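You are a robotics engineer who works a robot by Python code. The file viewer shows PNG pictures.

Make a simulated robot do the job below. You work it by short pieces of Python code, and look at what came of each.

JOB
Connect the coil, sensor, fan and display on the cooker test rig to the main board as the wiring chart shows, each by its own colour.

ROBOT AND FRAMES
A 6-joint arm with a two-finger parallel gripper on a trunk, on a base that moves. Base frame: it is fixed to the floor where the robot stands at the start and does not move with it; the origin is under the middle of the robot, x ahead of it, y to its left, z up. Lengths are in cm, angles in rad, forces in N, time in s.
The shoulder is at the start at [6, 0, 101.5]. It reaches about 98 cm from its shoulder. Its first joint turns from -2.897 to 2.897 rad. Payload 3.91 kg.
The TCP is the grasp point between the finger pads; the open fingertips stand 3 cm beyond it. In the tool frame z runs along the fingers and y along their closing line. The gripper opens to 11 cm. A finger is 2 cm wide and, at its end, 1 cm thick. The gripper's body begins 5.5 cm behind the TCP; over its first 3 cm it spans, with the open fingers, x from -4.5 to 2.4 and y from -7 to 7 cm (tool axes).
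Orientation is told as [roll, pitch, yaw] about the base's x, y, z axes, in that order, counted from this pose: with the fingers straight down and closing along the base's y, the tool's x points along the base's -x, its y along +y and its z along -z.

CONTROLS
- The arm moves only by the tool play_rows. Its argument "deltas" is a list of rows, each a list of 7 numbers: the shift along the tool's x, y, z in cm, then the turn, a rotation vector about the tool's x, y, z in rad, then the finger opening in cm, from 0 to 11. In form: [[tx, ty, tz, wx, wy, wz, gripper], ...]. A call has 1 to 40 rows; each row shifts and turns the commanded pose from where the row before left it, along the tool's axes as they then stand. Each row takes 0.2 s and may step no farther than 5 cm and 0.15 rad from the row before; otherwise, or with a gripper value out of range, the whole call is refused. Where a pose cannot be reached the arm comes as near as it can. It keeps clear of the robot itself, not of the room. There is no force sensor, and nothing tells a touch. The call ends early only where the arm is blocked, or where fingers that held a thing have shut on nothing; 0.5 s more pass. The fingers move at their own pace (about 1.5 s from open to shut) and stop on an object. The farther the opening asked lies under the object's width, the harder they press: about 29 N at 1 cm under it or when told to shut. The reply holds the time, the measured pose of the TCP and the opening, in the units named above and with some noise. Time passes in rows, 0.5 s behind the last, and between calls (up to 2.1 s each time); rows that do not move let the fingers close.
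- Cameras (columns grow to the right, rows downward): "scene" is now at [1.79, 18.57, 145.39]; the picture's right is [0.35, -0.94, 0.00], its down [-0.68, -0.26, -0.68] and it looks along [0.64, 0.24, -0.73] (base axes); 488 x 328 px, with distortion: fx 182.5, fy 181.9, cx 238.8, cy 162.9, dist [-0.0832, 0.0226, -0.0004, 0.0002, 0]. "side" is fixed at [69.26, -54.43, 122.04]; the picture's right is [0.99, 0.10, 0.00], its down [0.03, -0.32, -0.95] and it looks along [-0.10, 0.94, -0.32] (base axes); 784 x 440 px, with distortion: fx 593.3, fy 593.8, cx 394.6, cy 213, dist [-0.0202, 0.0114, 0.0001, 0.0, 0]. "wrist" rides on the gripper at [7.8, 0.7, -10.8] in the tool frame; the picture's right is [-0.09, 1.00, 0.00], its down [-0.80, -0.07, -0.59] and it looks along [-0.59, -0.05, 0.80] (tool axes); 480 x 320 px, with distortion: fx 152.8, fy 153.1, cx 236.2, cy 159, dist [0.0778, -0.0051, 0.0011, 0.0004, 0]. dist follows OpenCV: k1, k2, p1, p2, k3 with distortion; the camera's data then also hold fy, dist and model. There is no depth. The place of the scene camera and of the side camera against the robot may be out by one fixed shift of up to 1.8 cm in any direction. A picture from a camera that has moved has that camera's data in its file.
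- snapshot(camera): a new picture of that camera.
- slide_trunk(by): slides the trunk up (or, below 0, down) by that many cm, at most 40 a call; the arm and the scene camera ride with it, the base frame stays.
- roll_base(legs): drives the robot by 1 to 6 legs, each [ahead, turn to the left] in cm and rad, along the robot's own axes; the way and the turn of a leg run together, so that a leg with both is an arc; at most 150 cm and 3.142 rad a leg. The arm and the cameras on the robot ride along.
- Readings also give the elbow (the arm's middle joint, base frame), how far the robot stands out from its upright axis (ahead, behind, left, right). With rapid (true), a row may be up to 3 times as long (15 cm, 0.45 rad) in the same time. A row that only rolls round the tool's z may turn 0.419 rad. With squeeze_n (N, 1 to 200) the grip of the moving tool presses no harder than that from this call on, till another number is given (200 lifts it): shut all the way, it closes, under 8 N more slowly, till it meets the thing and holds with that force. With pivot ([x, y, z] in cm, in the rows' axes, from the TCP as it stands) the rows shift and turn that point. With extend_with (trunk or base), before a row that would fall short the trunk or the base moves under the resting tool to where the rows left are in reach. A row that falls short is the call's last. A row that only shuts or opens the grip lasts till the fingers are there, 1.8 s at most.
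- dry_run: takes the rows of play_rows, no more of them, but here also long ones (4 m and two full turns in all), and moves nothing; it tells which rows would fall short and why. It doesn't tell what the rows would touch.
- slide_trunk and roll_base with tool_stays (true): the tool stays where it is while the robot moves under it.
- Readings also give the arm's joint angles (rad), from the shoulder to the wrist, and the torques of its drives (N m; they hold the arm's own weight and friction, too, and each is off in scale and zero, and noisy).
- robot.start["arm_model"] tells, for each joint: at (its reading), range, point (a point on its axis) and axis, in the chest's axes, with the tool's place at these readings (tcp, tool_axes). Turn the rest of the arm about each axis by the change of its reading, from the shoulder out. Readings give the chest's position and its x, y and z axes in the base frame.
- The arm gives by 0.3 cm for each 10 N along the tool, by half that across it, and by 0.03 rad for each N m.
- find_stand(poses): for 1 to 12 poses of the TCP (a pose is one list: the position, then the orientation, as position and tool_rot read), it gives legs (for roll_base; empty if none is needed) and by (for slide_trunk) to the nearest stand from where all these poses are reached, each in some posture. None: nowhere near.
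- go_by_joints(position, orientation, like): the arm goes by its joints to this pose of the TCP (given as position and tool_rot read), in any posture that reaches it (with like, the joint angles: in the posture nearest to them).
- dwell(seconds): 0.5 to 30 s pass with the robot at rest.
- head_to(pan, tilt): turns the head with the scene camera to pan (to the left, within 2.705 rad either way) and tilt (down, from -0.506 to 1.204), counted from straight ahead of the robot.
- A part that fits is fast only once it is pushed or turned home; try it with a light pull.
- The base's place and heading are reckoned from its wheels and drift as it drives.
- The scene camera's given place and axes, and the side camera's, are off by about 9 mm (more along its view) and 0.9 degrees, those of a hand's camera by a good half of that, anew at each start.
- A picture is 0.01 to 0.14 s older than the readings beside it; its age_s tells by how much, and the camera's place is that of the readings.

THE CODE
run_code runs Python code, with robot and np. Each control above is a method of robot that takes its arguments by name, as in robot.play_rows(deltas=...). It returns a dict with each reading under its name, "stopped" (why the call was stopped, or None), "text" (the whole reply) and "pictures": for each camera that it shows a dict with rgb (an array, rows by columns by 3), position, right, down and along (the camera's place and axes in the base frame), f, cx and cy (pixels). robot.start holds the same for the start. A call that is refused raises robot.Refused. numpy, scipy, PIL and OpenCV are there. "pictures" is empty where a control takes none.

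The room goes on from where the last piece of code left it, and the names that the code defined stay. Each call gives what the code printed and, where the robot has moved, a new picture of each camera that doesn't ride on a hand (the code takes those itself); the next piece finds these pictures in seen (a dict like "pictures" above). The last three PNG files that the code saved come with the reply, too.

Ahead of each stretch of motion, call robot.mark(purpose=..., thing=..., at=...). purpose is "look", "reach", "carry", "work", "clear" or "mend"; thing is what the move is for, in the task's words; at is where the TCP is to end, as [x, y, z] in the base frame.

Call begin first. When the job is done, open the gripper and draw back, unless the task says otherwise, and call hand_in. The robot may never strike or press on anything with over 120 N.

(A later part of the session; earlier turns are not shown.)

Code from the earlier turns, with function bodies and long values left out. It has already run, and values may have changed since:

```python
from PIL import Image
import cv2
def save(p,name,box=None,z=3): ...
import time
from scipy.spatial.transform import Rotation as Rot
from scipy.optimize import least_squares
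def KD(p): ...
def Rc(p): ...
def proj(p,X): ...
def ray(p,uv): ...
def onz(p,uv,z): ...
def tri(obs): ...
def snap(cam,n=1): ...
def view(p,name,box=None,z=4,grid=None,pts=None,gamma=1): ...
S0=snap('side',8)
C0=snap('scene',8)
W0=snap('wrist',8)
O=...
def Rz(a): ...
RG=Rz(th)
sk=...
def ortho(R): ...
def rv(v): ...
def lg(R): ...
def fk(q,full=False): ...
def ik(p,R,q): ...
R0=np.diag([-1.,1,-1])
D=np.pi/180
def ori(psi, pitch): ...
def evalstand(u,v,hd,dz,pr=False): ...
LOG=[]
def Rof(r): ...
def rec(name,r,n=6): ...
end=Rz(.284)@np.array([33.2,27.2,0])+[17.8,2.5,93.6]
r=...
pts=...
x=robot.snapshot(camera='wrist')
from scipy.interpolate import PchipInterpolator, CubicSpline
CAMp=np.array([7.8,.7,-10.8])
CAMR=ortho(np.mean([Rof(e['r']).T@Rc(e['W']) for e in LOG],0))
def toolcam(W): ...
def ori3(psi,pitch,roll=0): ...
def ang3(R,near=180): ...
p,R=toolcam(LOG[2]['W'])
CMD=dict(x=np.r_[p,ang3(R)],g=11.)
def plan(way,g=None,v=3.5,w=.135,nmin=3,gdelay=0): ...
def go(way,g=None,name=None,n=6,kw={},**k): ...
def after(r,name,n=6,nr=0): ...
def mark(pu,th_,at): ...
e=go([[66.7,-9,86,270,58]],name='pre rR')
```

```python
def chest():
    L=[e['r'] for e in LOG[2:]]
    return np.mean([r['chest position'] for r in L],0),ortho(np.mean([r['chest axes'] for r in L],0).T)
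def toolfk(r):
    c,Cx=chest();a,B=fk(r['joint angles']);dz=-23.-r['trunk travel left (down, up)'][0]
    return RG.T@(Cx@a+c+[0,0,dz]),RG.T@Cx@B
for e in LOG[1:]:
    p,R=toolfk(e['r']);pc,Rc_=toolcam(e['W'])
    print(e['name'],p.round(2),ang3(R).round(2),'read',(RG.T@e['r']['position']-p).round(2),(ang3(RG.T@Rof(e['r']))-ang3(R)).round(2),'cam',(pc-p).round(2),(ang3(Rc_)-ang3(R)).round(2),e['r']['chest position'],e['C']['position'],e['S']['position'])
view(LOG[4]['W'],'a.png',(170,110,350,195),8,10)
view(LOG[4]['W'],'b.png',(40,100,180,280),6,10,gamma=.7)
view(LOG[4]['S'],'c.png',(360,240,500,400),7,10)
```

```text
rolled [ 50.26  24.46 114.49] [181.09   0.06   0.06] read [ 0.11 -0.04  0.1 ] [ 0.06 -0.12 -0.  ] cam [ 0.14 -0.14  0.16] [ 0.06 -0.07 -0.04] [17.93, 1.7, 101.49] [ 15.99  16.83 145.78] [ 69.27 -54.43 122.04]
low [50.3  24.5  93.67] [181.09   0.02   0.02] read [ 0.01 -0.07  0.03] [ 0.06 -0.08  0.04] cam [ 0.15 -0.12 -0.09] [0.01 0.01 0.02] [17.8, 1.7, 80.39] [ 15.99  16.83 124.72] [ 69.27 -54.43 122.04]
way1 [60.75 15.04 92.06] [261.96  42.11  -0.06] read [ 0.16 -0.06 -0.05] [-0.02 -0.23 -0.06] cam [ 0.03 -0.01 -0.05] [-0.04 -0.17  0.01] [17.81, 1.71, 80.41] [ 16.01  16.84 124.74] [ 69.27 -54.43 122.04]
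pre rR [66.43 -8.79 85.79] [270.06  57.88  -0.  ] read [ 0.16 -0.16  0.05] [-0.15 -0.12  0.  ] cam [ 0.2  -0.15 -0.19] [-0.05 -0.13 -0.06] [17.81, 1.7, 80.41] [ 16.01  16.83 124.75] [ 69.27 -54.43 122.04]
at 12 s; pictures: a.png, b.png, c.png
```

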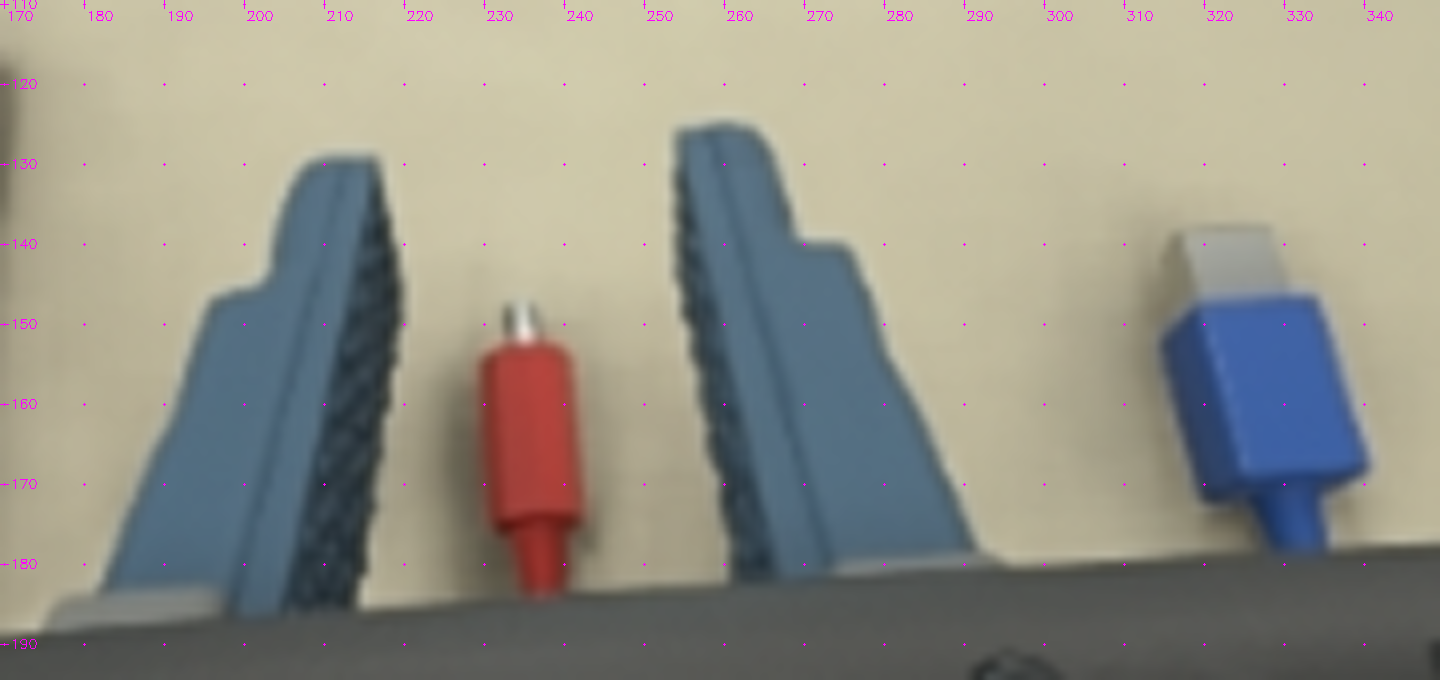

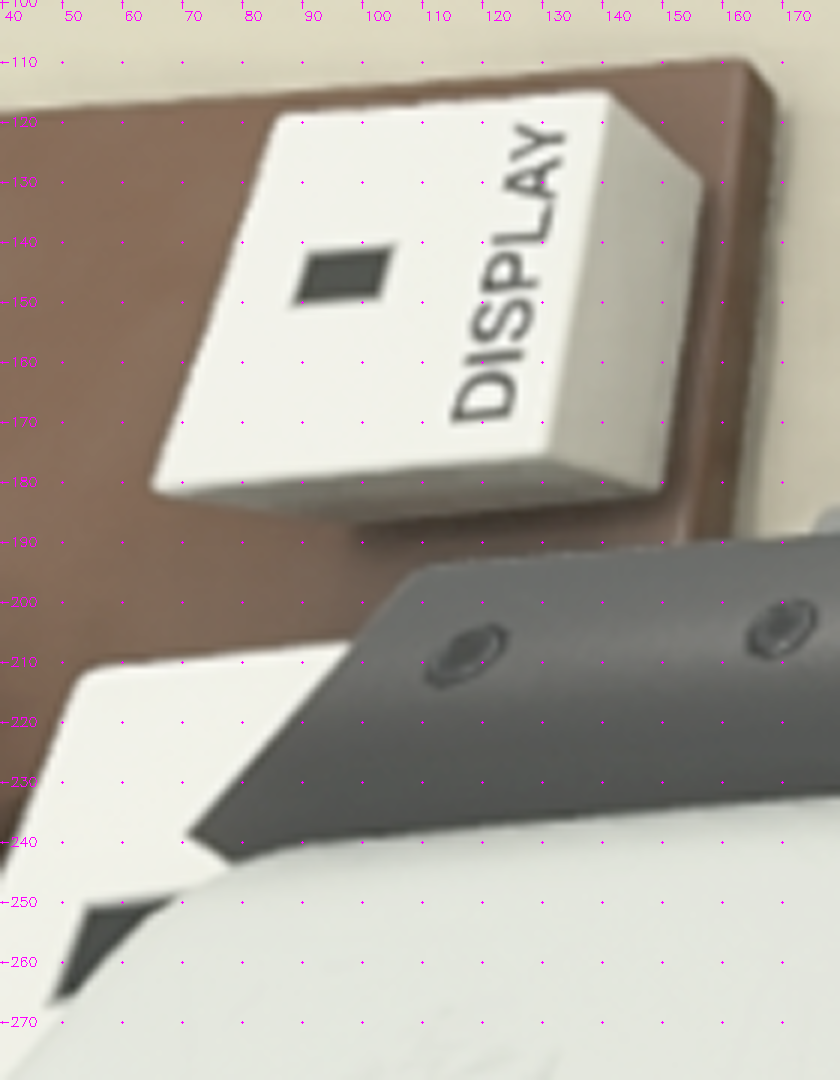

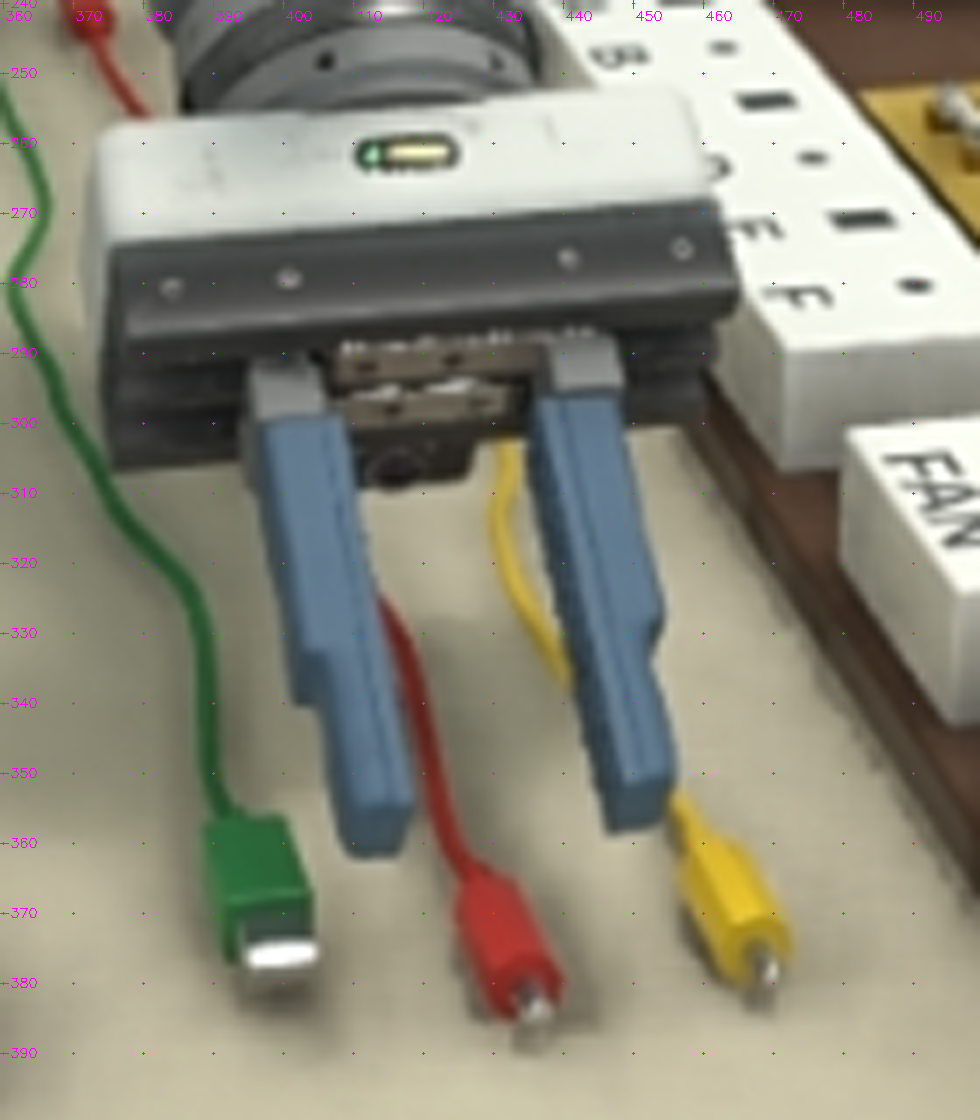

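```python
from scipy.ndimage import map_coordinates, gaussian_filter1d
from scipy.spatial import ConvexHull
SK=['coil','sensor','A','B','C','D','E','F','fan','disp']
PR={}  # name: (value, sigma)
def addp(k,v,s): PR[k]=(np.atleast_1d(np.array(v,float)),np.broadcast_to(np.array(s,float),np.atleast_1d(v).shape).copy())
addp('rig',[79.6,0,84.0],[3,.05,3]);addp('sv',[41.1,33.15,22.6,19.1,15.6,12.1,8.6,5.1,-4.2,-13.2],3)
addp('bx',[3.7,1.85,3.3,3.3,1.9,2.5],1)
addp('he',np.zeros(6),[.5,.5,.7,.012,.012,.012]);addp('side',np.zeros(6),[2,2,2,.03,.03,.03]);addp('scene',np.zeros(6),[2,2,2,.03,.03,.03])
addp('scr',[2.3,2.8,5.1,-6.55],[.1,.5,.5,.5]);addp('rail',[6.1,-5.5,-7.6],[.5,.1,.5])
addp('tab',[52,-21,79.2,0],[3,3,3,.02])
for i in range(1,len(LOG)): addp(f't{i}',np.zeros(6),[.08]*3+[.003]*3)
M={k:v[0].copy() for k,v in PR.items()}
def tool(M,i):
    e=LOG[i]
    if 'fk' not in e: e['fk']=toolfk(e['r'])
    p,R=e['fk'];d=M.get(f't{i}',np.zeros(6));return p+d[:3],rv(d[3:])@R
_ch=chest();chest=lambda:_ch
_S=(RG.T@S0['position'],RG.T@Rc(S0));_C=(RG.T@LOG[4]['C']['position'],RG.T@Rc(LOG[4]['C']))
def campose(M,i,c):
    if c=='W':
        p,R=tool(M,i);return p+R@(CAMp+CAMR@M['he'][:3]),R@CAMR@rv(M['he'][3:])
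    (p,R),d=(_S,M['side']) if c=='S' else (_C,M['scene']);return p+d[:3],R@rv(d[3:])
def cam(i,c,M_=None):
    p,R=campose(M_ or M,i,c);q=dict(LOG[i][c]);q.update(position=p,right=R[:,0],down=R[:,1],along=R[:,2]);return q
def rigpt(M,du,v,dz=0):
    u0,a,z=M['rig'];return np.array([u0+du*np.cos(a)-(v-14)*np.sin(a),14+du*np.sin(a)+(v-14)*np.cos(a),z+dz])
def sock(M,k): return rigpt(M,0,M['sv'][SK.index(k)])
def boxes(M):
    f,b,h1,h2,a,c=M['bx'];s=M['sv']
    return np.array([rigpt(M,*x) for lo,hi in [(s[0]-h1,s[0]+h1),(s[1]-h1,s[1]+h1),(s[7]-c,s[2]+a),(s[8]-h2,s[8]+h2),(s[9]-h2,s[9]+h2)] for x in [(-f,lo),(b,lo),(b,hi),(-f,hi)]])
def und(p,uv):
    K,Dd=KD(p);n=cv2.undistortPointsIter(np.array(uv,float).reshape(-1,1,2),K,Dd,None,None,(3,100,1e-9)).reshape(-1,2);return np.c_[n,np.ones(len(n))]
def ptobs(i,c,fn,uv,s=.3,tag=''): return dict(k='p',i=i,c=c,fn=fn,uv=np.array(uv,float).reshape(-1,2),n=und(LOG[i][c],uv),s=s,tag=tag)
def resid(M,o):
    p,R=campose(M,o['i'],o['c']);X=(np.atleast_2d(o['fn'](M))-p)@R;f=LOG[o['i']][o['c']]['f']
    if o['k']=='p': return (X[:,:2]/X[:,2:]-o['n'][:,:2]).ravel()*f
    N=np.cross(X[o['a']],X[o['b']]);return (N*o['n']).sum(1)/np.linalg.norm(N[:,:2],axis=1)*f
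def solve(obs,keys,M0=None,pr=None,verbose=False):
    M0=M if M0 is None else M0;pr={**PR,**(pr or {})};sz=np.cumsum([0]+[len(M0[k]) for k in keys])
    def un(x):
        m=dict(M0);m.update({k:x[sz[j]:sz[j+1]] for j,k in enumerate(keys)});return m
    mu=np.concatenate([pr[k][0] for k in keys]);sg=np.concatenate([pr[k][1] for k in keys])
    def F(x):
        m=un(x);r=np.concatenate([resid(m,o)/o['s'] for o in obs]);r=np.sign(r)*np.sqrt(2*np.log1p(r*r/2))
        return np.r_[r,(x-mu)/sg]
    s=least_squares(F,np.concatenate([M0[k] for k in keys]),x_scale=sg,method='lm',max_nfev=40*(len(mu)+1),ftol=1e-6)
    sd=np.sqrt(np.diag(np.linalg.inv(s.jac.T@s.jac)));m=un(s.x)
    if verbose:
        for j,k in enumerate(keys): print(k,m[k].round(3),'+-',sd[sz[j]:sz[j+1]].round(3))
    return m
def report(obs,m=None):
    print(' | '.join(f"{o['tag']}{o['i']}{o['c']} n{len(o['uv'])} {np.sqrt(np.mean(resid(m or M,o)**2)):.2f}" for o in obs))
def screws(M,i):
    x,a,b,z=M['scr'];p,R=tool(M,i);return np.array([[x,y,z] for y in (-b,-a,a,b)])@R.T+p
def tile(ims,name,cols=2):
    h=max(i.shape[0] for i in ims);w=max(i.shape[1] for i in ims);rows=-(-len(ims)//cols);T=np.zeros((h*rows,w*cols,3),np.uint8)
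    for j,i in enumerate(ims): T[j//cols*h:j//cols*h+i.shape[0],j%cols*w:j%cols*w+i.shape[1]]=i
    Image.fromarray(T).save(name)
PO=[ptobs(0,'S',lambda M,k=k:sock(M,k),sk[k],.3,k) for k in SK]
c3=lambda u,v:((u+.5)/3-.5,(v+.5)/3-.5)
for i,dd in {1:dict(coil=(889,507),sensor=(818,511),A=(726,517),B=(696,519),C=(667,521),D=(638,523),E=(608,525),F=(579,527)),3:dict(D=(292,551),E=(281,472),F=(268,396),fan=(230,198),disp=(187,7)),4:dict(disp=(292,437))}.items():
    PO+=[ptobs(i,'W',lambda M,k=k:sock(M,k),c3(*uv),.4,k) for k,uv in dd.items()]
PO+=[ptobs(0,'S',lambda M:boxes(M)[[11,10,9,8,19,18,17,16]],[sk[k] for k in 'm1 m2 m3 m4 d1 d2 d3 d4'.split()],.5,'box'),
 ptobs(4,'W',lambda M:boxes(M)[[19,18,17,16]],[(131,175.3),(64.3,181.3),(85.7,118.5),(141.2,114.7)],.5,'box'),
 ptobs(3,'W',lambda M:boxes(M)[[9,8,13,12]],[c3(218,360),c3(346,335),c3(175,140),c3(298,116)],.6,'box')]
SCR=[ptobs(4,'W',lambda M:screws(M,4),[c3(353,626),c3(511,613),c3(893,589),c3(1071,580)],.7,'scr'),ptobs(4,'S',lambda M:screws(M,4),[(457.1,275.1),(440.8,276.5),(400.9,279.3),(384.1,280.6)],.25,'scr')]
KEYS=list(M)
M=solve(PO+SCR,KEYS,verbose=True);report(PO+SCR)
```

```text
rig [79.526  0.015 84.305] +- [0.181 0.005 0.244]
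sv [ 43.087  35.086  24.392  20.843  17.4    13.896  10.353   6.869  -2.357 -11.456] +- [0.25  0.225 0.201 0.195 0.193 0.175 0.18  0.188 0.214 0.251]
bx [3.671 1.883 3.3   3.273 1.912 2.149] +- [0.055 0.042 1.    0.044 0.177 0.084]
he [-0.077  0.098  0.794 -0.012  0.003  0.004] +- [0.037 0.175 0.216 0.004 0.004 0.003]
side [ 0.573  1.449 -0.112  0.003 -0.01   0.001] +- [0.487 0.807 0.552 0.003 0.005 0.004]
scene [0. 0. 0. 0. 0. 0.] +- [2.   2.   2.   0.03 0.03 0.03]
scr [ 2.295  2.525  4.617 -6.284] +- [0.091 0.035 0.06  0.26 ]
rail [ 6.1 -5.5 -7.6] +- [0.5 0.1 0.5]
tab [ 52.  -21.   79.2   0. ] +- [3.   3.   3.   0.02]
t1 [ 0.015 -0.003  0.002 -0.    -0.001  0.   ] +- [0.078 0.078 0.079 0.003 0.003 0.003]
t2 [0. 0. 0. 0. 0. 0.] +- [0.08  0.08  0.08  0.003 0.003 0.003]
t3 [-0.01   0.013 -0.003  0.     0.     0.001] +- [0.07  0.074 0.074 0.003 0.003 0.003]
t4 [-0.005 -0.026  0.    -0.     0.001 -0.001] +- [0.072 0.077 0.073 0.003 0.003 0.003]
coil0S n1 0.04 | sensor0S n1 0.09 | A0S n1 0.07 | B0S n1 0.03 | C0S n1 0.06 | D0S n1 0.12 | E0S n1 0.08 | F0S n1 0.11 | fan0S n1 0.21 | disp0S n1 0.56 | coil1W n1 0.06 | sensor1W n1 0.08 | A1W n1 0.03 | B1W n1 0.02 | C1W n1 0.03 | D1W n1 0.04 | E1W n1 0.07 | F1W n1 0.06 | D3W n1 0.14 | E3W n1 0.03 | F3W n1 0.12 | fan3W n1 0.46 | disp3W n1 0.18 | disp4W n1 0.24 | box0S n8 0.39 | box4W n4 0.34 | box3W n4 0.43 | scr4W n4 0.18 | scr4S n4 0.09
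at 12 s; pictures: none, as the robot has not moved
```

```python
def samp(img,uv):
    uv=np.asarray(uv);return np.stack([map_coordinates(img[...,c],[uv[...,1],uv[...,0]],order=3,mode='nearest') for c in range(3)],-1)
BODY=np.array([(0,960),(15,950),(195,745),(210,712),(325,577),(1105,524),(1243,658),(1270,700),(1440,865),(1440,960)])/3.
def inpoly(poly,uv,m=0): 
    P=np.array(poly,np.float32).reshape(-1,1,2);return np.array([cv2.pointPolygonTest(P,(float(u),float(v)),True)>-m for u,v in uv],bool)
def hull(uv): return uv[ConvexHull(uv).vertices]
addp('fin',[.9,3.0,0.03,1.0],[.2,.05,.2,.2])
def boxv(x,y,z): return np.array([[a,b,c] for a in x for b in y for c in z],float)
def finger(M,i,s,whole=False):
    xf,zt,fo,ft=M['fin'];o=LOG[i]['r']['opening']/2+fo;p,R=tool(M,i)
    V=boxv((-xf,xf),(s*o,s*(o+ft)),(.4,zt))
    if whole: V=np.r_[V,boxv((-1,1),(s*o,s*(o+1.6)),(-5.5,.3))]
    return V@R.T+p
def occl(i,c,fingers=True):
    q=cam(i,c);P=[hull(proj(q,finger(M,i,s,True))) for s in (-1,1)] if fingers and i>0 else []
    if c=='W': P.append(BODY)
    elif i>0:
        p,R=tool(M,i)
        for V in [boxv((-2.4,2.4),(-6.1,6.1),(-11,-5.4)),boxv((-4.5,0),(-1.4,1.4),(-10.5,-5.8)),boxv((-4,4),(-4,4),(-24,-10)),boxv((6.6,10.3),(-.8,2.3),(-14,-10.3))]: P.append(hull(proj(q,V@R.T+p)))
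    return P
def edgeobs(i,c,fn,pairs=None,occ=(),rng=1.6,s=.5,step=1.5,end=1.8,ok=None,tag='',minc=10,ch=None):
    q=cam(i,c);V=fn(M);img=q['rgbf'];H,Wd=img.shape[:2]
    if pairs is None:
        if ((V-q['position'])@q['along']).min()<2: return []
        h=ConvexHull(proj(q,V)).vertices;pairs=list(zip(h,np.roll(h,-1)))
    U=[];N=[];A=[]
    for a,b in pairs:
        X=V[a]+np.linspace(0,1,400)[:,None]*(V[b]-V[a]);Xc=(X-q['position'])@Rc(q);X=X[(Xc[:,2]>1)&(np.linalg.norm(Xc[:,:2],axis=1)<2*Xc[:,2])]
        if len(X)<5: continue
        uv=proj(q,X);L=np.r_[0,np.cumsum(np.linalg.norm(np.diff(uv,axis=0),axis=1))]
        if L[-1]<.8: continue
        ss=np.linspace(end,L[-1]-end,min(25,int((L[-1]-2*end)/step)+1)) if L[-1]>2*end+step else [L[-1]/2]
        for l in ss:
            j=min(np.searchsorted(L,l),len(L)-2);t=uv[j+1]-uv[j];t/=np.linalg.norm(t);n=np.array([t[1],-t[0]])
            if n@(proj(q,X[j]+.02*(V.mean(0)-X[j]))[0]-uv[j])>0: n=-n
            U.append(uv[j]);N.append(n);A.append((a,b))
    if not U: return []
    U,N,A=map(np.array,(U,N,A));k=(U[:,0]>4)&(U[:,0]<Wd-5)&(U[:,1]>4)&(U[:,1]<H-5)
    for P in occ: k&=~inpoly(P,U,1.5)
    U,N,A=U[k],N[k],A[k]
    if not len(U): return []
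    ts=np.arange(-rng-.6,rng+.61,.1);I=samp(img,U[:,None]+ts[None,:,None]*N[:,None])
    J=I if ch is None else ch(I)[...,None]
    G=np.linalg.norm(J[:,12:]-J[:,:-12],axis=2);tt=ts[6:-6];j=G.argmax(1);k=(j>0)&(j<len(tt)-1)&(G.max(1)>minc)
    E=U+tt[j][:,None]*N
    if ok: k&=ok(samp(img,E-1.4*N),samp(img,E+1.4*N))
    if k.sum()<2: return []
    return [dict(k='e',i=i,c=c,fn=fn,uv=E[k],n=und(q,E[k]),a=A[k,0],b=A[k,1],s=s,tag=tag)]
okwhite=lambda a,b:(a.min(1)>165)&(a.mean(1)>b.mean(1)+15)&(a.max(1)-a.min(1)<28)
def colr(I,c):
    r,g,b=I[...,0],I[...,1],I[...,2];t=r+g+b+20
    return {'r':(r-g)/t,'y':((r+g)/2-b)/t-.06,'g':(g-r)/t,'b':(b-r)/t+.04}[c]
okcol=lambda c:(lambda a,b:(colr(a,c)>.1)&(colr(b,c)<colr(a,c)*.6))
def blob(i,c,k,occ=()):
    q=cam(i,c);X=sock(M,k);hu,hv=(.68,.44) if k in('A','C','E','fan','disp') else (.33,.33)
    Xc=(X-q['position'])@Rc(q)
    if Xc[2]<3 or np.linalg.norm(Xc[:2])>2*Xc[2]: return []
    P=proj(q,X+np.array([[-hu,-hv,0],[hu,-hv,0],[hu,hv,0],[-hu,hv,0]]));c0=proj(q,X)[0];H,Wd=q['rgb'].shape[:2]
    if P.min()<4 or P[:,0].max()>Wd-5 or P[:,1].max()>H-5 or any(inpoly(o,P,2).any() for o in occ): return []
    for it in range(3):
        g=np.array([(u,v) for u in range(int(P[:,0].min())-3,int(P[:,0].max())+5) for v in range(int(P[:,1].min())-3,int(P[:,1].max())+5) if 0<=u<Wd and 0<=v<H]);g=g[inpoly(P,g,1.9)]
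        I=q['rgbf'][g[:,1],g[:,0]];l=I.mean(1);w=np.clip(np.percentile(l,75)-4-l,0,None)
        if w.sum()<40: return []
        c1=(g*w[:,None]).sum(0)/w.sum();P=P+c1-c0;c0=c1
    if (I.max(1)-I.min(1)).max()>32: return []
    return [ptobs(i,c,lambda M:sock(M,k),c0,.12,k)]
SQ=[(0,1),(1,2),(2,3),(3,0)]
def tabv(M):
    u,v,z,a=M['tab'];return (np.array([[0,v-14,0],[40,v-14,0],[40,40,0],[0,40,0]])@Rz(a).T)+[u,14,z]
def rigobs(i,c,rng=1.6):
    oc=occl(i,c);o=[]
    for k in SK: o+=blob(i,c,k,oc)
    for j in range(5): o+=edgeobs(i,c,lambda M,j=j:box1(M,j),SQ,oc,rng,ok=okwhite,tag=f'bx{j}_',step=3,end=2.5,s=.45)
    o+=edgeobs(i,c,tabv,[(0,1),(3,0)],oc,rng,ok=lambda a,b:(a.mean(1)>b.mean(1)+15)&(a[:,0]-a[:,2]>14)&(a.mean(1)>130),tag='tab',step=8,s=.6)
    return o
def box1(M,j):
    f,b,h1,h2,a,c=M['bx'];s=M['sv'];lo,hi=[(s[0]-h1,s[0]+h1),(s[1]-h1,s[1]+h1),(s[7]-c,s[2]+a),(s[8]-h2,s[8]+h2),(s[9]-h2,s[9]+h2)][j]
    return rigpt(M,np.array([-f,b,b,-f]),np.array([lo,lo,hi,hi]),np.zeros(4)).T
print(tri([(cam(4,'W'),c3(1004,199)),(cam(1,'W'),c3(161,281))]))
X=tri([(cam(4,'W'),c3(1004,199)),(cam(1,'W'),c3(161,281))])[0];M['tab']=np.r_[X,.015]
for k in ['bR','gR','rR','yR','bL','gL','rL','yL']:
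    uv={'bR':(352,335),'gR':(410,392),'rR':(402,426),'yR':(425,459),'bL':(848,305),'gL':(865,358),'rL':(837,391),'yL':(836,429)}[k]
    print(k,*tri([(cam(0,'S'),O[k][0][1]),(cam(1,'W'),c3(*uv))]))
RO={(i,c):rigobs(i,c,2) for i,c in [(0,'S'),(1,'W'),(2,'W'),(3,'W'),(4,'W')]}
ALL=sum(RO.values(),[])+SCR
t=time.time();M=solve(ALL,list(M),verbose=True) if False else M
M['fin']=PR['fin'][0].copy()
```

```text
(array([ 52.20445203, -23.49760249,  79.64607029]), [array([-0.3,  1.8]), array([-1.2,  0.2])])
bR [56.90004235 -9.61371873 80.5331681 ] [array([ 1.2, -0.4]), array([-0.3, -0.6])]
gR [62.94737471 -7.23543171 80.47540233] [array([ 0.6, -0.3]), array([-0.1, -0.3])]
rR [66.81268426 -9.85587749 80.55141729] [array([ 0.3, -0.2]), array([-0. , -0.1])]
yR [71.09757649 -9.40545678 80.50988351] [array([ 0.8, -0.5]), array([-0.1, -0.3])]
bL [57.1859513  36.95912906 80.41424954] [array([ 0.2, -0.1]), array([-0. , -0.2])]
gL [62.5041137  39.25486842 80.42179493] [array([ 0.2, -0.1]), array([-0. , -0.1])]
rL [65.88612922 36.86711759 80.35931254] [array([ 0.4, -0.3]), array([-0. , -0.3])]
yL [70.49053648 37.19395548 80.44378864] [array([ 0.4, -0.3]), array([-0. , -0.3])]
Traceback (most recent call last):
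  File "code13", line 85, in <module>
    RO={(i,c):rigobs(i,c,2) for i,c in [(0,'S'),(1,'W'),(2,'W'),(3,'W'),(4,'W')]}
              ~~~~~~^^^^^^^
  File "code13", line 72, in rigobs
    oc=occl(i,c);o=[]
  File "code13", line 16, in occl
    q=cam(i,c);P=[hull(proj(q,finger(M,i,s,True))) for s in (-1,1)] if fingers and i>0 else []
                              ~~~~~~^^^^^^^^^^^^
  File "code13", line 11, in finger
    xf,zt,fo,ft=M['fin'];o=LOG[i]['r']['opening']/2+fo;p,R=tool(M,i)
                ~^^^^^^^
KeyError: 'fin'
at 12 s; pictures: none, as the robot has not moved
```

```python
def newp(k,v,s): addp(k,v,s);M[k]=PR[k][0].copy()
newp('fin',[.9,3.0,0.03,1.0],[.2,.05,.2,.2])
M['tab']=np.array([52.2,-23.4,79.85,.015])
newp('usb',[2.9,1.7,1.2,1.2,1.2,.5],.3);newp('rnd',[2.8,.7,1.0,.2],.3)
for k,x in dict(bR=(56.9,-9.6),gR=(62.95,-7.24),rR=(66.8,-9.86),yR=(71.1,-9.4),bL=(57.19,36.96),gL=(62.5,39.25),rL=(65.89,36.87),yL=(70.49,37.19)).items():
    s=1 if k[1]=='L' else -1;newp(k,[x[0],x[1]+s*1.42,s*np.pi/2+.015],[1,1,.15])
_a=np.arange(12)*np.pi/6
def shape(M,col,part):
    # local: x along the plug (0 at the body's front face), y width, z thickness
    if col in 'bg':
        L,W,T,l,w,t=M['usb'];return boxv((-L,0),(-W/2,W/2),(-T/2,T/2)) if part==0 else boxv((0,l),(-w/2,w/2),(-t/2,t/2))
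    L,r,l,rp=M['rnd'];xs,r=((-L,0),r) if part==0 else ((0,l),rp)
    return np.c_[np.repeat(xs,12),np.tile(r*np.cos(_a),2),np.tile(r*np.sin(_a),2)]
def lying(M,k):
    u,v,a=M[k];return np.array([u,v,M['tab'][2]+(M['usb'][2]/2 if k[0] in 'bg' else M['rnd'][1]*.97)]),Rz(a)
def plugv(M,k,part): p,R=lying(M,k);return shape(M,k[0],part)@R.T+p
def relief(p,R): return boxv((-4.2,-2.7),(-.4,.4),(-.4,.4))@R.T+p
def plugobs(i,c,k,rng=1.6):
    q=cam(i,c);p,R=lying(M,k);Xc=(p-q['position'])@Rc(q)
    if Xc[2]<3 or np.linalg.norm(Xc[:2])>1.7*Xc[2]: return []
    oc=occl(i,c);ch={'r':lambda I:I[...,1],'y':lambda I:I[...,2]-.8*I[...,0],'g':lambda I:I[...,0],'b':lambda I:I[...,0]}[k[0]]
    o=edgeobs(i,c,lambda M:plugv(M,k,0),None,oc+[hull(proj(q,relief(p,R)))]+([hull(proj(q,plugv(M,k,1)))] if c=='S' else []),rng,ok=okcol(k[0]),tag=k,ch=ch,s=.45)
    if c=='W' and Xc[2]<24: o+=edgeobs(i,c,lambda M:plugv(M,k,1),None,oc+[hull(proj(q,plugv(M,k,0)))],rng,tag=k+'m',s=.7,minc=18)
    return o
def finobs(i,c,rng=1.6):
    o=[]
    for s in (-1,1):
        q=cam(i,c);fn=lambda M,s=s:finger(M,i,s);h=ConvexHull(proj(q,fn(M))).vertices
        pairs=[(a,b) for a,b in zip(h,np.roll(h,-1)) if a%2 or b%2]
        o+=edgeobs(i,c,fn,pairs,(),rng,ok=lambda a,b:(a[:,2]>a[:,0]+8)&(b.mean(1)>a.mean(1)+25),tag='fin',step=2.5,s=.7 if c=='W' else .45,ch=lambda I:I[...,0])
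    return o
PL=['bR','gR','rR','yR','bL','gL','rL','yL']
def gather(rng):
    A=[]
    for i,c in [(0,'S'),(1,'W'),(2,'W'),(3,'W'),(4,'W')]:
        A+=rigobs(i,c,rng)
        for k in PL: A+=plugobs(i,c,k,rng)
    for i,c in [(1,'S'),(2,'S'),(3,'S'),(4,'S'),(2,'W'),(4,'W')]: A+=finobs(i,c,rng)
    return A+SCR
def show(i,c,obs,box=None,z=3,extra=(),gamma=1):
    q=cam(i,c);im=view(q,None,box,z,gamma=gamma);x0,y0=(max(int(box[0]),0),max(int(box[1]),0)) if box else (0,0)
    f=lambda uv:tuple(np.round(((np.array(uv)-[x0,y0]+.5)*z-.5)*16).astype(int).tolist())
    for o in obs:
        if (o['i'],o['c'])!=(i,c): continue
        if o['k']=='e':
            V=o['fn'](M)
            for a,b in set(zip(o['a'],o['b'])):
                X=V[a]+np.linspace(0,1,12)[:,None]*(V[b]-V[a]);Xc=(X-q['position'])@Rc(q);X=X[np.linalg.norm(Xc[:,:2],axis=1)<2*Xc[:,2]]
                if len(X)>1:
                    uv=proj(q,X)
                    for m,n in zip(uv,uv[1:]): cv2.line(im,f(m),f(n),(0,255,255),1,cv2.LINE_AA,4)
        for uv in o['uv']: cv2.circle(im,f(uv),24,(255,0,255),-1,cv2.LINE_AA,4)
    for V in extra:
        uv=proj(q,V);uv=hull(uv) if len(uv)>2 else uv
        for m,n in zip(uv,np.roll(uv,-1,0)): cv2.line(im,f(m),f(n),(0,255,0),1,cv2.LINE_AA,4)
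    return im
t=time.time();ALL=gather(2.5);print(len(ALL),time.time()-t)
t=time.time();[resid(M,o) for o in ALL];print(time.time()-t)
report(ALL)
Image.fromarray(show(4,'W',ALL,(20,40,400,280),4)).save('a.png');Image.fromarray(show(3,'W',ALL,(20,0,340,240),4)).save('b.png');Image.fromarray(show(0,'S',ALL,(280,190,600,420),4)).save('c.png')
```

```text
83 4.2330641746521
0.008152008056640625
coil0S n1 0.11 | sensor0S n1 0.11 | A0S n1 0.13 | B0S n1 0.07 | C0S n1 0.00 | D0S n1 0.05 | E0S n1 0.13 | F0S n1 0.12 | fan0S n1 0.12 | disp0S n1 0.47 | bx0_0S n19 0.64 | bx1_0S n12 0.95 | bx2_0S n55 0.50 | bx3_0S n36 0.61 | bx4_0S n48 0.44 | bR0S n20 1.21 | gR0S n15 1.08 | rR0S n15 0.90 | yR0S n18 0.79 | bL0S n6 0.80 | gL0S n5 0.68 | rL0S n6 1.00 | yL0S n6 0.96 | coil1W n1 0.15 | sensor1W n1 0.16 | A1W n1 0.05 | B1W n1 0.12 | C1W n1 0.13 | D1W n1 0.03 | E1W n1 0.06 | F1W n1 0.07 | bx0_1W n11 0.36 | bx1_1W n14 0.45 | bx2_1W n38 0.32 | bx3_1W n4 0.13 | tab1W n31 1.58 | bR1W n14 0.58 | gR1W n12 0.44 | rR1W n13 0.78 | yR1W n9 0.95 | bL1W n13 0.52 | gL1W n13 0.39 | rL1W n10 0.67 | yL1W n10 0.61 | tab2W n10 0.39 | bR2W n32 0.73 | gR2W n23 0.58 | rR2W n17 0.51 | yR2W n13 1.15 | rL2W n12 0.85 | D3W n1 0.12 | E3W n1 0.26 | F3W n1 0.13 | fan3W n1 0.26 | bx2_3W n37 0.14 | bx3_3W n52 0.22 | bx4_3W n26 0.68 | bR3W n19 0.58 | gR3W n29 0.58 | rR3W n24 0.98 | yR3W n23 0.79 | disp4W n1 0.24 | bx3_4W n33 0.60 | bx4_4W n78 0.24 | tab4W n25 0.58 | bR4W n44 1.32 | bRm4W n12 1.23 | rR4W n34 0.95 | rRm4W n2 0.96 | fin1S n16 1.00 | fin1S n12 1.77 | fin2S n14 1.16 | fin2S n5 1.16 | fin3S n11 0.54 | fin3S n10 0.82 | fin4S n16 0.65 | fin4S n9 0.98 | fin2W n21 0.33 | fin2W n22 0.53 | fin4W n17 0.61 | fin4W n19 0.43 | scr4W n4 0.18 | scr4S n4 0.09
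at 12 s; pictures: a.png, b.png, c.png
```

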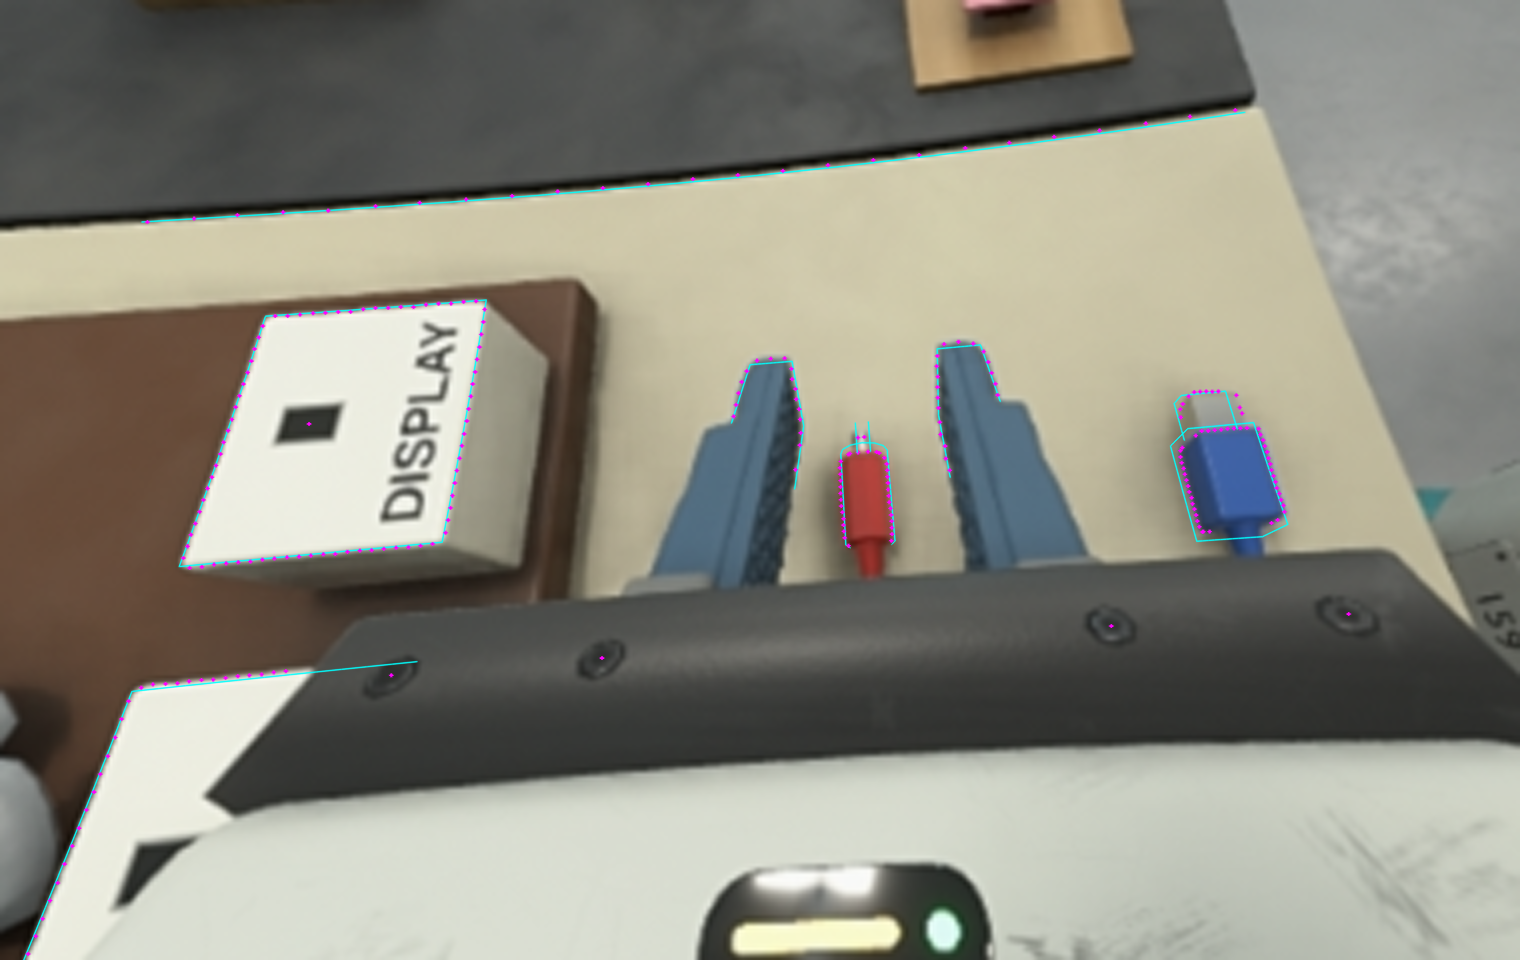

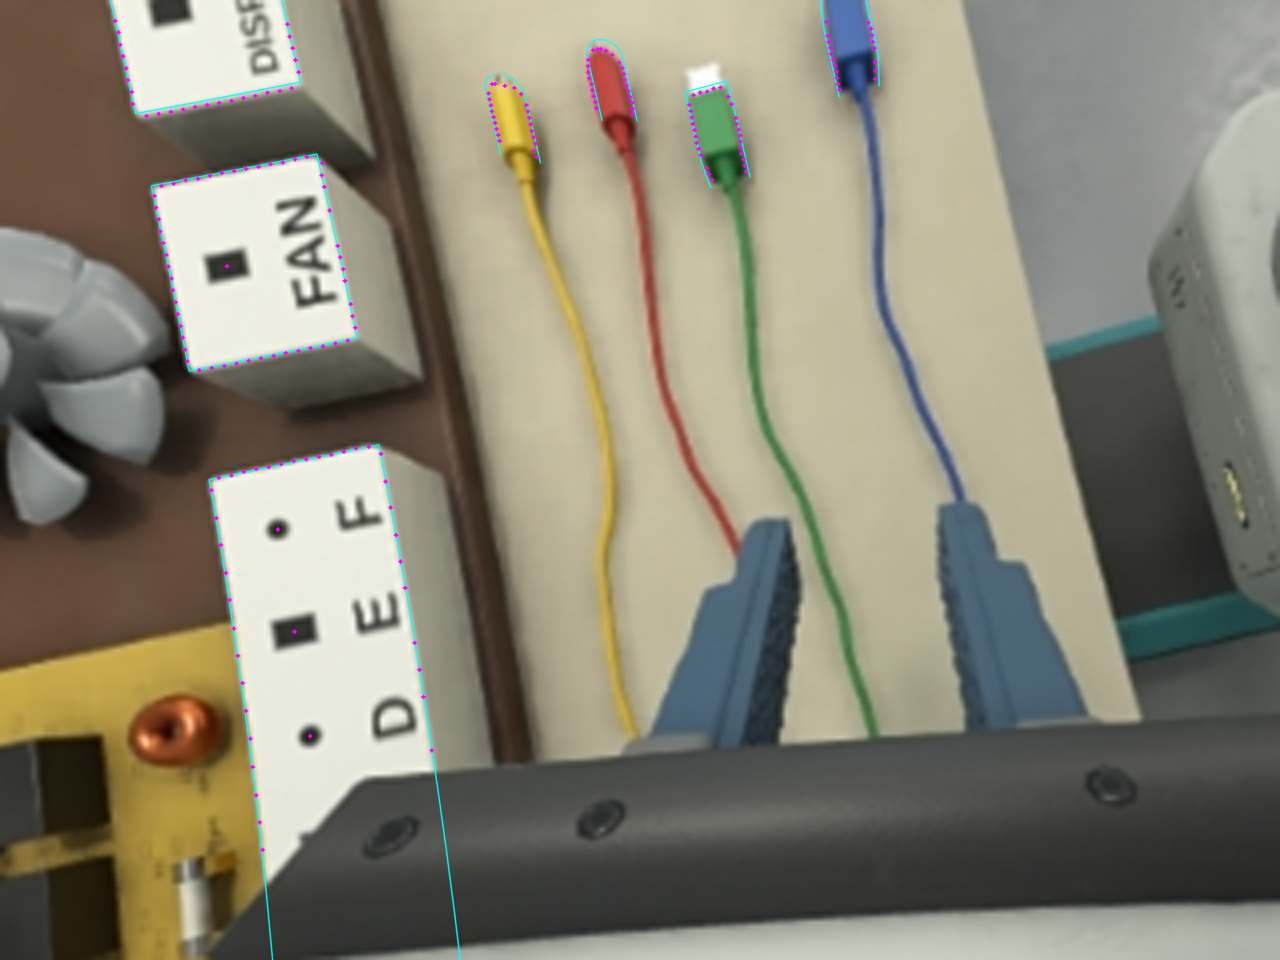

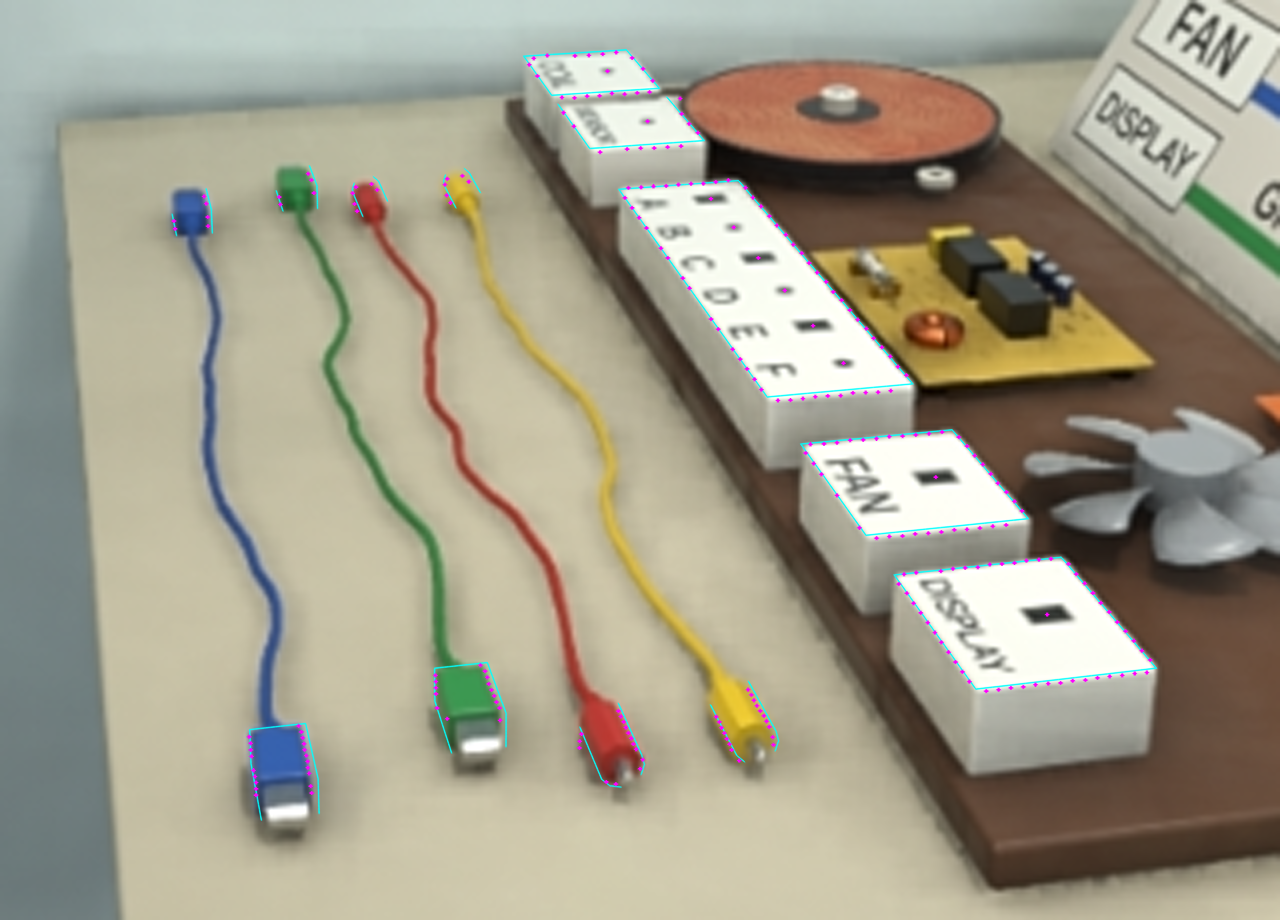

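```python
t=time.time()
nt=lambda A:[o for o in A if o['tag']!='tab']
M=solve(nt(ALL),list(M));ALL=gather(1.5);M=solve(nt(ALL),list(M),verbose=True);report(ALL);print(time.time()-t)
Image.fromarray(show(4,'W',ALL,(180,110,350,195),8)).save('a.png')
tile([show(4,'S',ALL,(390,320,470,390),8),show(2,'S',ALL,(250,180,330,250),8),show(0,'S',ALL,(335,345,415,405),8),show(0,'S',ALL,(410,345,490,405),8)],'b.png')
```

```text
rig [79.456  0.019 84.371] +- [0.068 0.002 0.07 ]
sv [ 43.054  35.023  24.41   20.957  17.511  13.906  10.393   6.87   -2.354 -11.366] +- [0.106 0.096 0.078 0.081 0.08  0.066 0.066 0.067 0.071 0.082]
bx [3.683 1.878 3.448 3.291 2.138 2.205] +- [0.015 0.013 0.047 0.01  0.072 0.026]
he [-0.067  0.117  0.723 -0.01   0.004  0.001] +- [0.021 0.043 0.049 0.002 0.001 0.002]
side [ 1.188  1.728 -0.256  0.004 -0.017  0.003] +- [0.184 0.18  0.097 0.001 0.002 0.002]
scene [0. 0. 0. 0. 0. 0.] +- [2.   2.   2.   0.03 0.03 0.03]
scr [ 2.355  2.509  4.588 -6.369] +- [0.03  0.018 0.021 0.053]
rail [ 6.1 -5.5 -7.6] +- [0.5 0.1 0.5]
tab [ 52.    -21.     79.927   0.   ] +- [3.    3.    0.073 0.02 ]
t1 [ 0.041  0.042  0.045 -0.003  0.001  0.   ] +- [0.053 0.067 0.06  0.002 0.002 0.002]
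t2 [-0.04  -0.017  0.009 -0.002 -0.001 -0.002] +- [0.05  0.065 0.052 0.002 0.002 0.002]
t3 [-0.08  -0.046 -0.031  0.    -0.002  0.001] +- [0.044 0.052 0.051 0.002 0.002 0.002]
t4 [ 0.083  0.007 -0.024  0.    -0.001 -0.002] +- [0.058 0.065 0.052 0.002 0.002 0.002]
fin [1.022 3.001 0.068 0.981] +- [0.012 0.046 0.012 0.016]
usb [2.499 1.514 1.311 1.315 1.215 0.723] +- [0.031 0.015 0.031 0.055 0.108 0.186]
rnd [2.536 0.668 1.    0.108] +- [0.056 0.007 0.3   0.063]
bR [ 56.878 -10.791  -1.578] +- [0.061 0.078 0.009]
gR [62.934 -8.43  -1.564] +- [0.061 0.079 0.015]
rR [ 66.91  -10.989  -1.549] +- [0.064 0.077 0.012]
yR [ 71.101 -10.555  -1.559] +- [0.069 0.083 0.018]
bL [57.024 38.066  1.584] +- [0.107 0.112 0.051]
gL [62.268 40.397  1.594] +- [0.118 0.133 0.058]
rL [65.575 37.916  1.601] +- [0.095 0.086 0.047]
yL [70.217 38.187  1.576] +- [0.103 0.129 0.059]
coil0S n1 0.14 | sensor0S n1 0.19 | A0S n1 0.13 | B0S n1 0.10 | C0S n1 0.05 | D0S n1 0.33 | E0S n1 0.37 | F0S n1 0.49 | fan0S n1 0.62 | disp0S n1 0.84 | bx0_0S n20 0.39 | bx1_0S n16 0.27 | bx2_0S n59 0.26 | bx3_0S n42 0.21 | bx4_0S n48 0.16 | tab0S n8 0.72 | bR0S n15 0.26 | gR0S n14 0.46 | rR0S n16 0.46 | yR0S n18 0.20 | bL0S n2 0.01 | gL0S n3 0.14 | rL0S n6 0.32 | yL0S n6 0.29 | coil1W n1 0.13 | sensor1W n1 0.26 | A1W n1 0.07 | B1W n1 0.13 | C1W n1 0.29 | D1W n1 0.05 | E1W n1 0.05 | F1W n1 0.03 | bx0_1W n11 0.34 | bx1_1W n14 0.25 | bx2_1W n40 0.20 | bx3_1W n4 0.12 | tab1W n9 0.64 | bR1W n11 0.23 | gR1W n11 0.09 | rR1W n11 0.16 | yR1W n7 0.31 | bL1W n11 0.13 | gL1W n10 0.09 | rL1W n11 0.15 | yL1W n8 0.12 | tab2W n3 0.90 | bR2W n29 0.21 | gR2W n21 0.15 | rR2W n19 0.18 | yR2W n8 0.06 | rL2W n11 0.21 | D3W n1 0.06 | E3W n1 0.09 | F3W n1 0.08 | fan3W n1 0.39 | bx2_3W n39 0.17 | bx3_3W n56 0.14 | bx4_3W n26 0.08 | tab3W n4 0.60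 | bR3W n18 0.15 | gR3W n28 0.26 | rR3W n22 0.25 | yR3W n22 0.21 | disp4W n1 0.33 | bx3_4W n33 0.10 | bx4_4W n78 0.11 | tab4W n5 0.71 | bR4W n41 0.10 | bRm4W n12 0.20 | rR4W n32 0.26 | rRm4W n2 0.03 | fin1S n17 0.18 | fin1S n12 0.97 | fin2S n14 0.27 | fin2S n5 0.45 | fin3S n11 0.54 | fin3S n12 0.34 | fin4S n15 0.35 | fin4S n10 0.28 | fin2W n21 0.61 | fin2W n24 0.60 | fin4W n17 0.35 | fin4W n20 0.26 | scr4W n4 0.54 | scr4S n4 0.11
40.22284507751465
at 12 s; pictures: a.png, b.png
```

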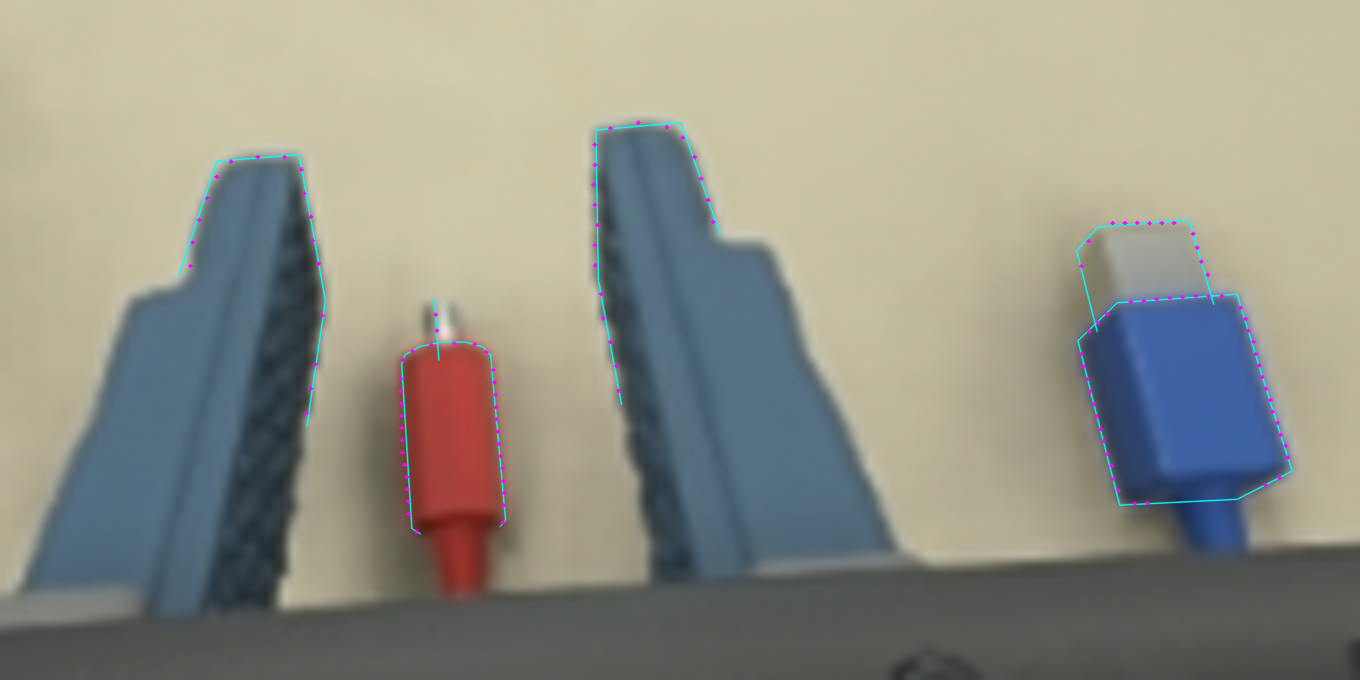

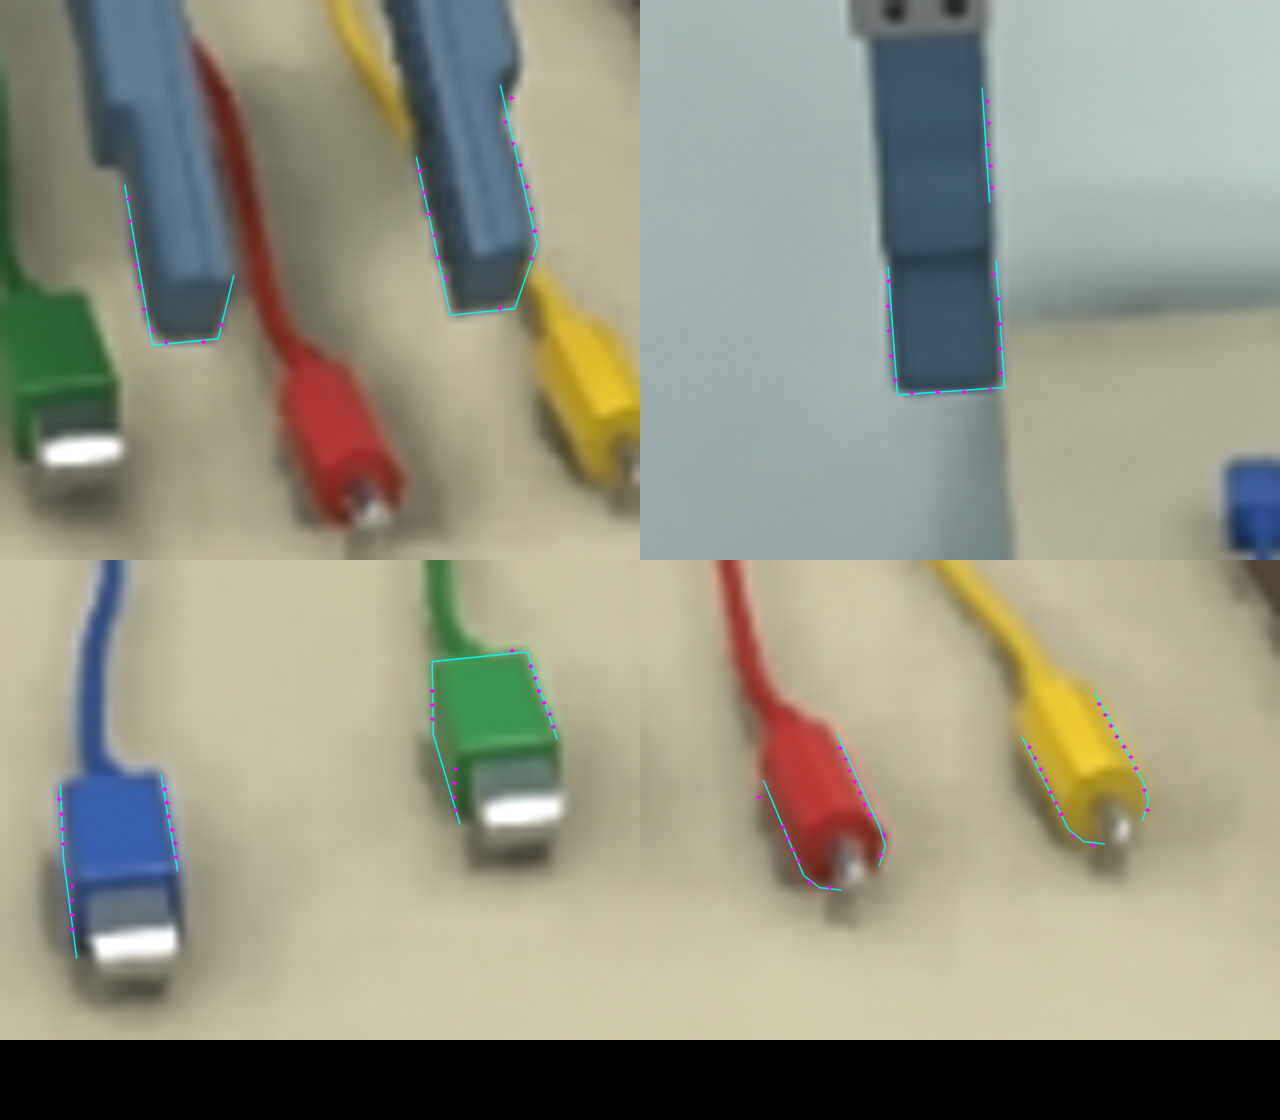

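```python
def rect(i,c,du,vv,res=.04,dz=0):
    q=cam(i,c);U,V=np.meshgrid(np.arange(du[0],du[1],res),np.arange(vv[0],vv[1],res),indexing='ij')
    X=rigpt(M,U.ravel(),V.ravel(),np.zeros(U.size)+dz).T;uv=proj(q,X);return samp(q['rgbf'],uv).reshape(U.shape+(3,)),U,V
ims=[np.clip(rect(i,c,(-4.5,2.6),(-15.5,27),.03)[0],0,255).astype(np.uint8)[::-1,::-1] for i,c in [(0,'S'),(1,'W'),(3,'W'),(4,'W')]]
tile(ims,'a.png',1)
```

```text
at 12 s; pictures: a.png
```

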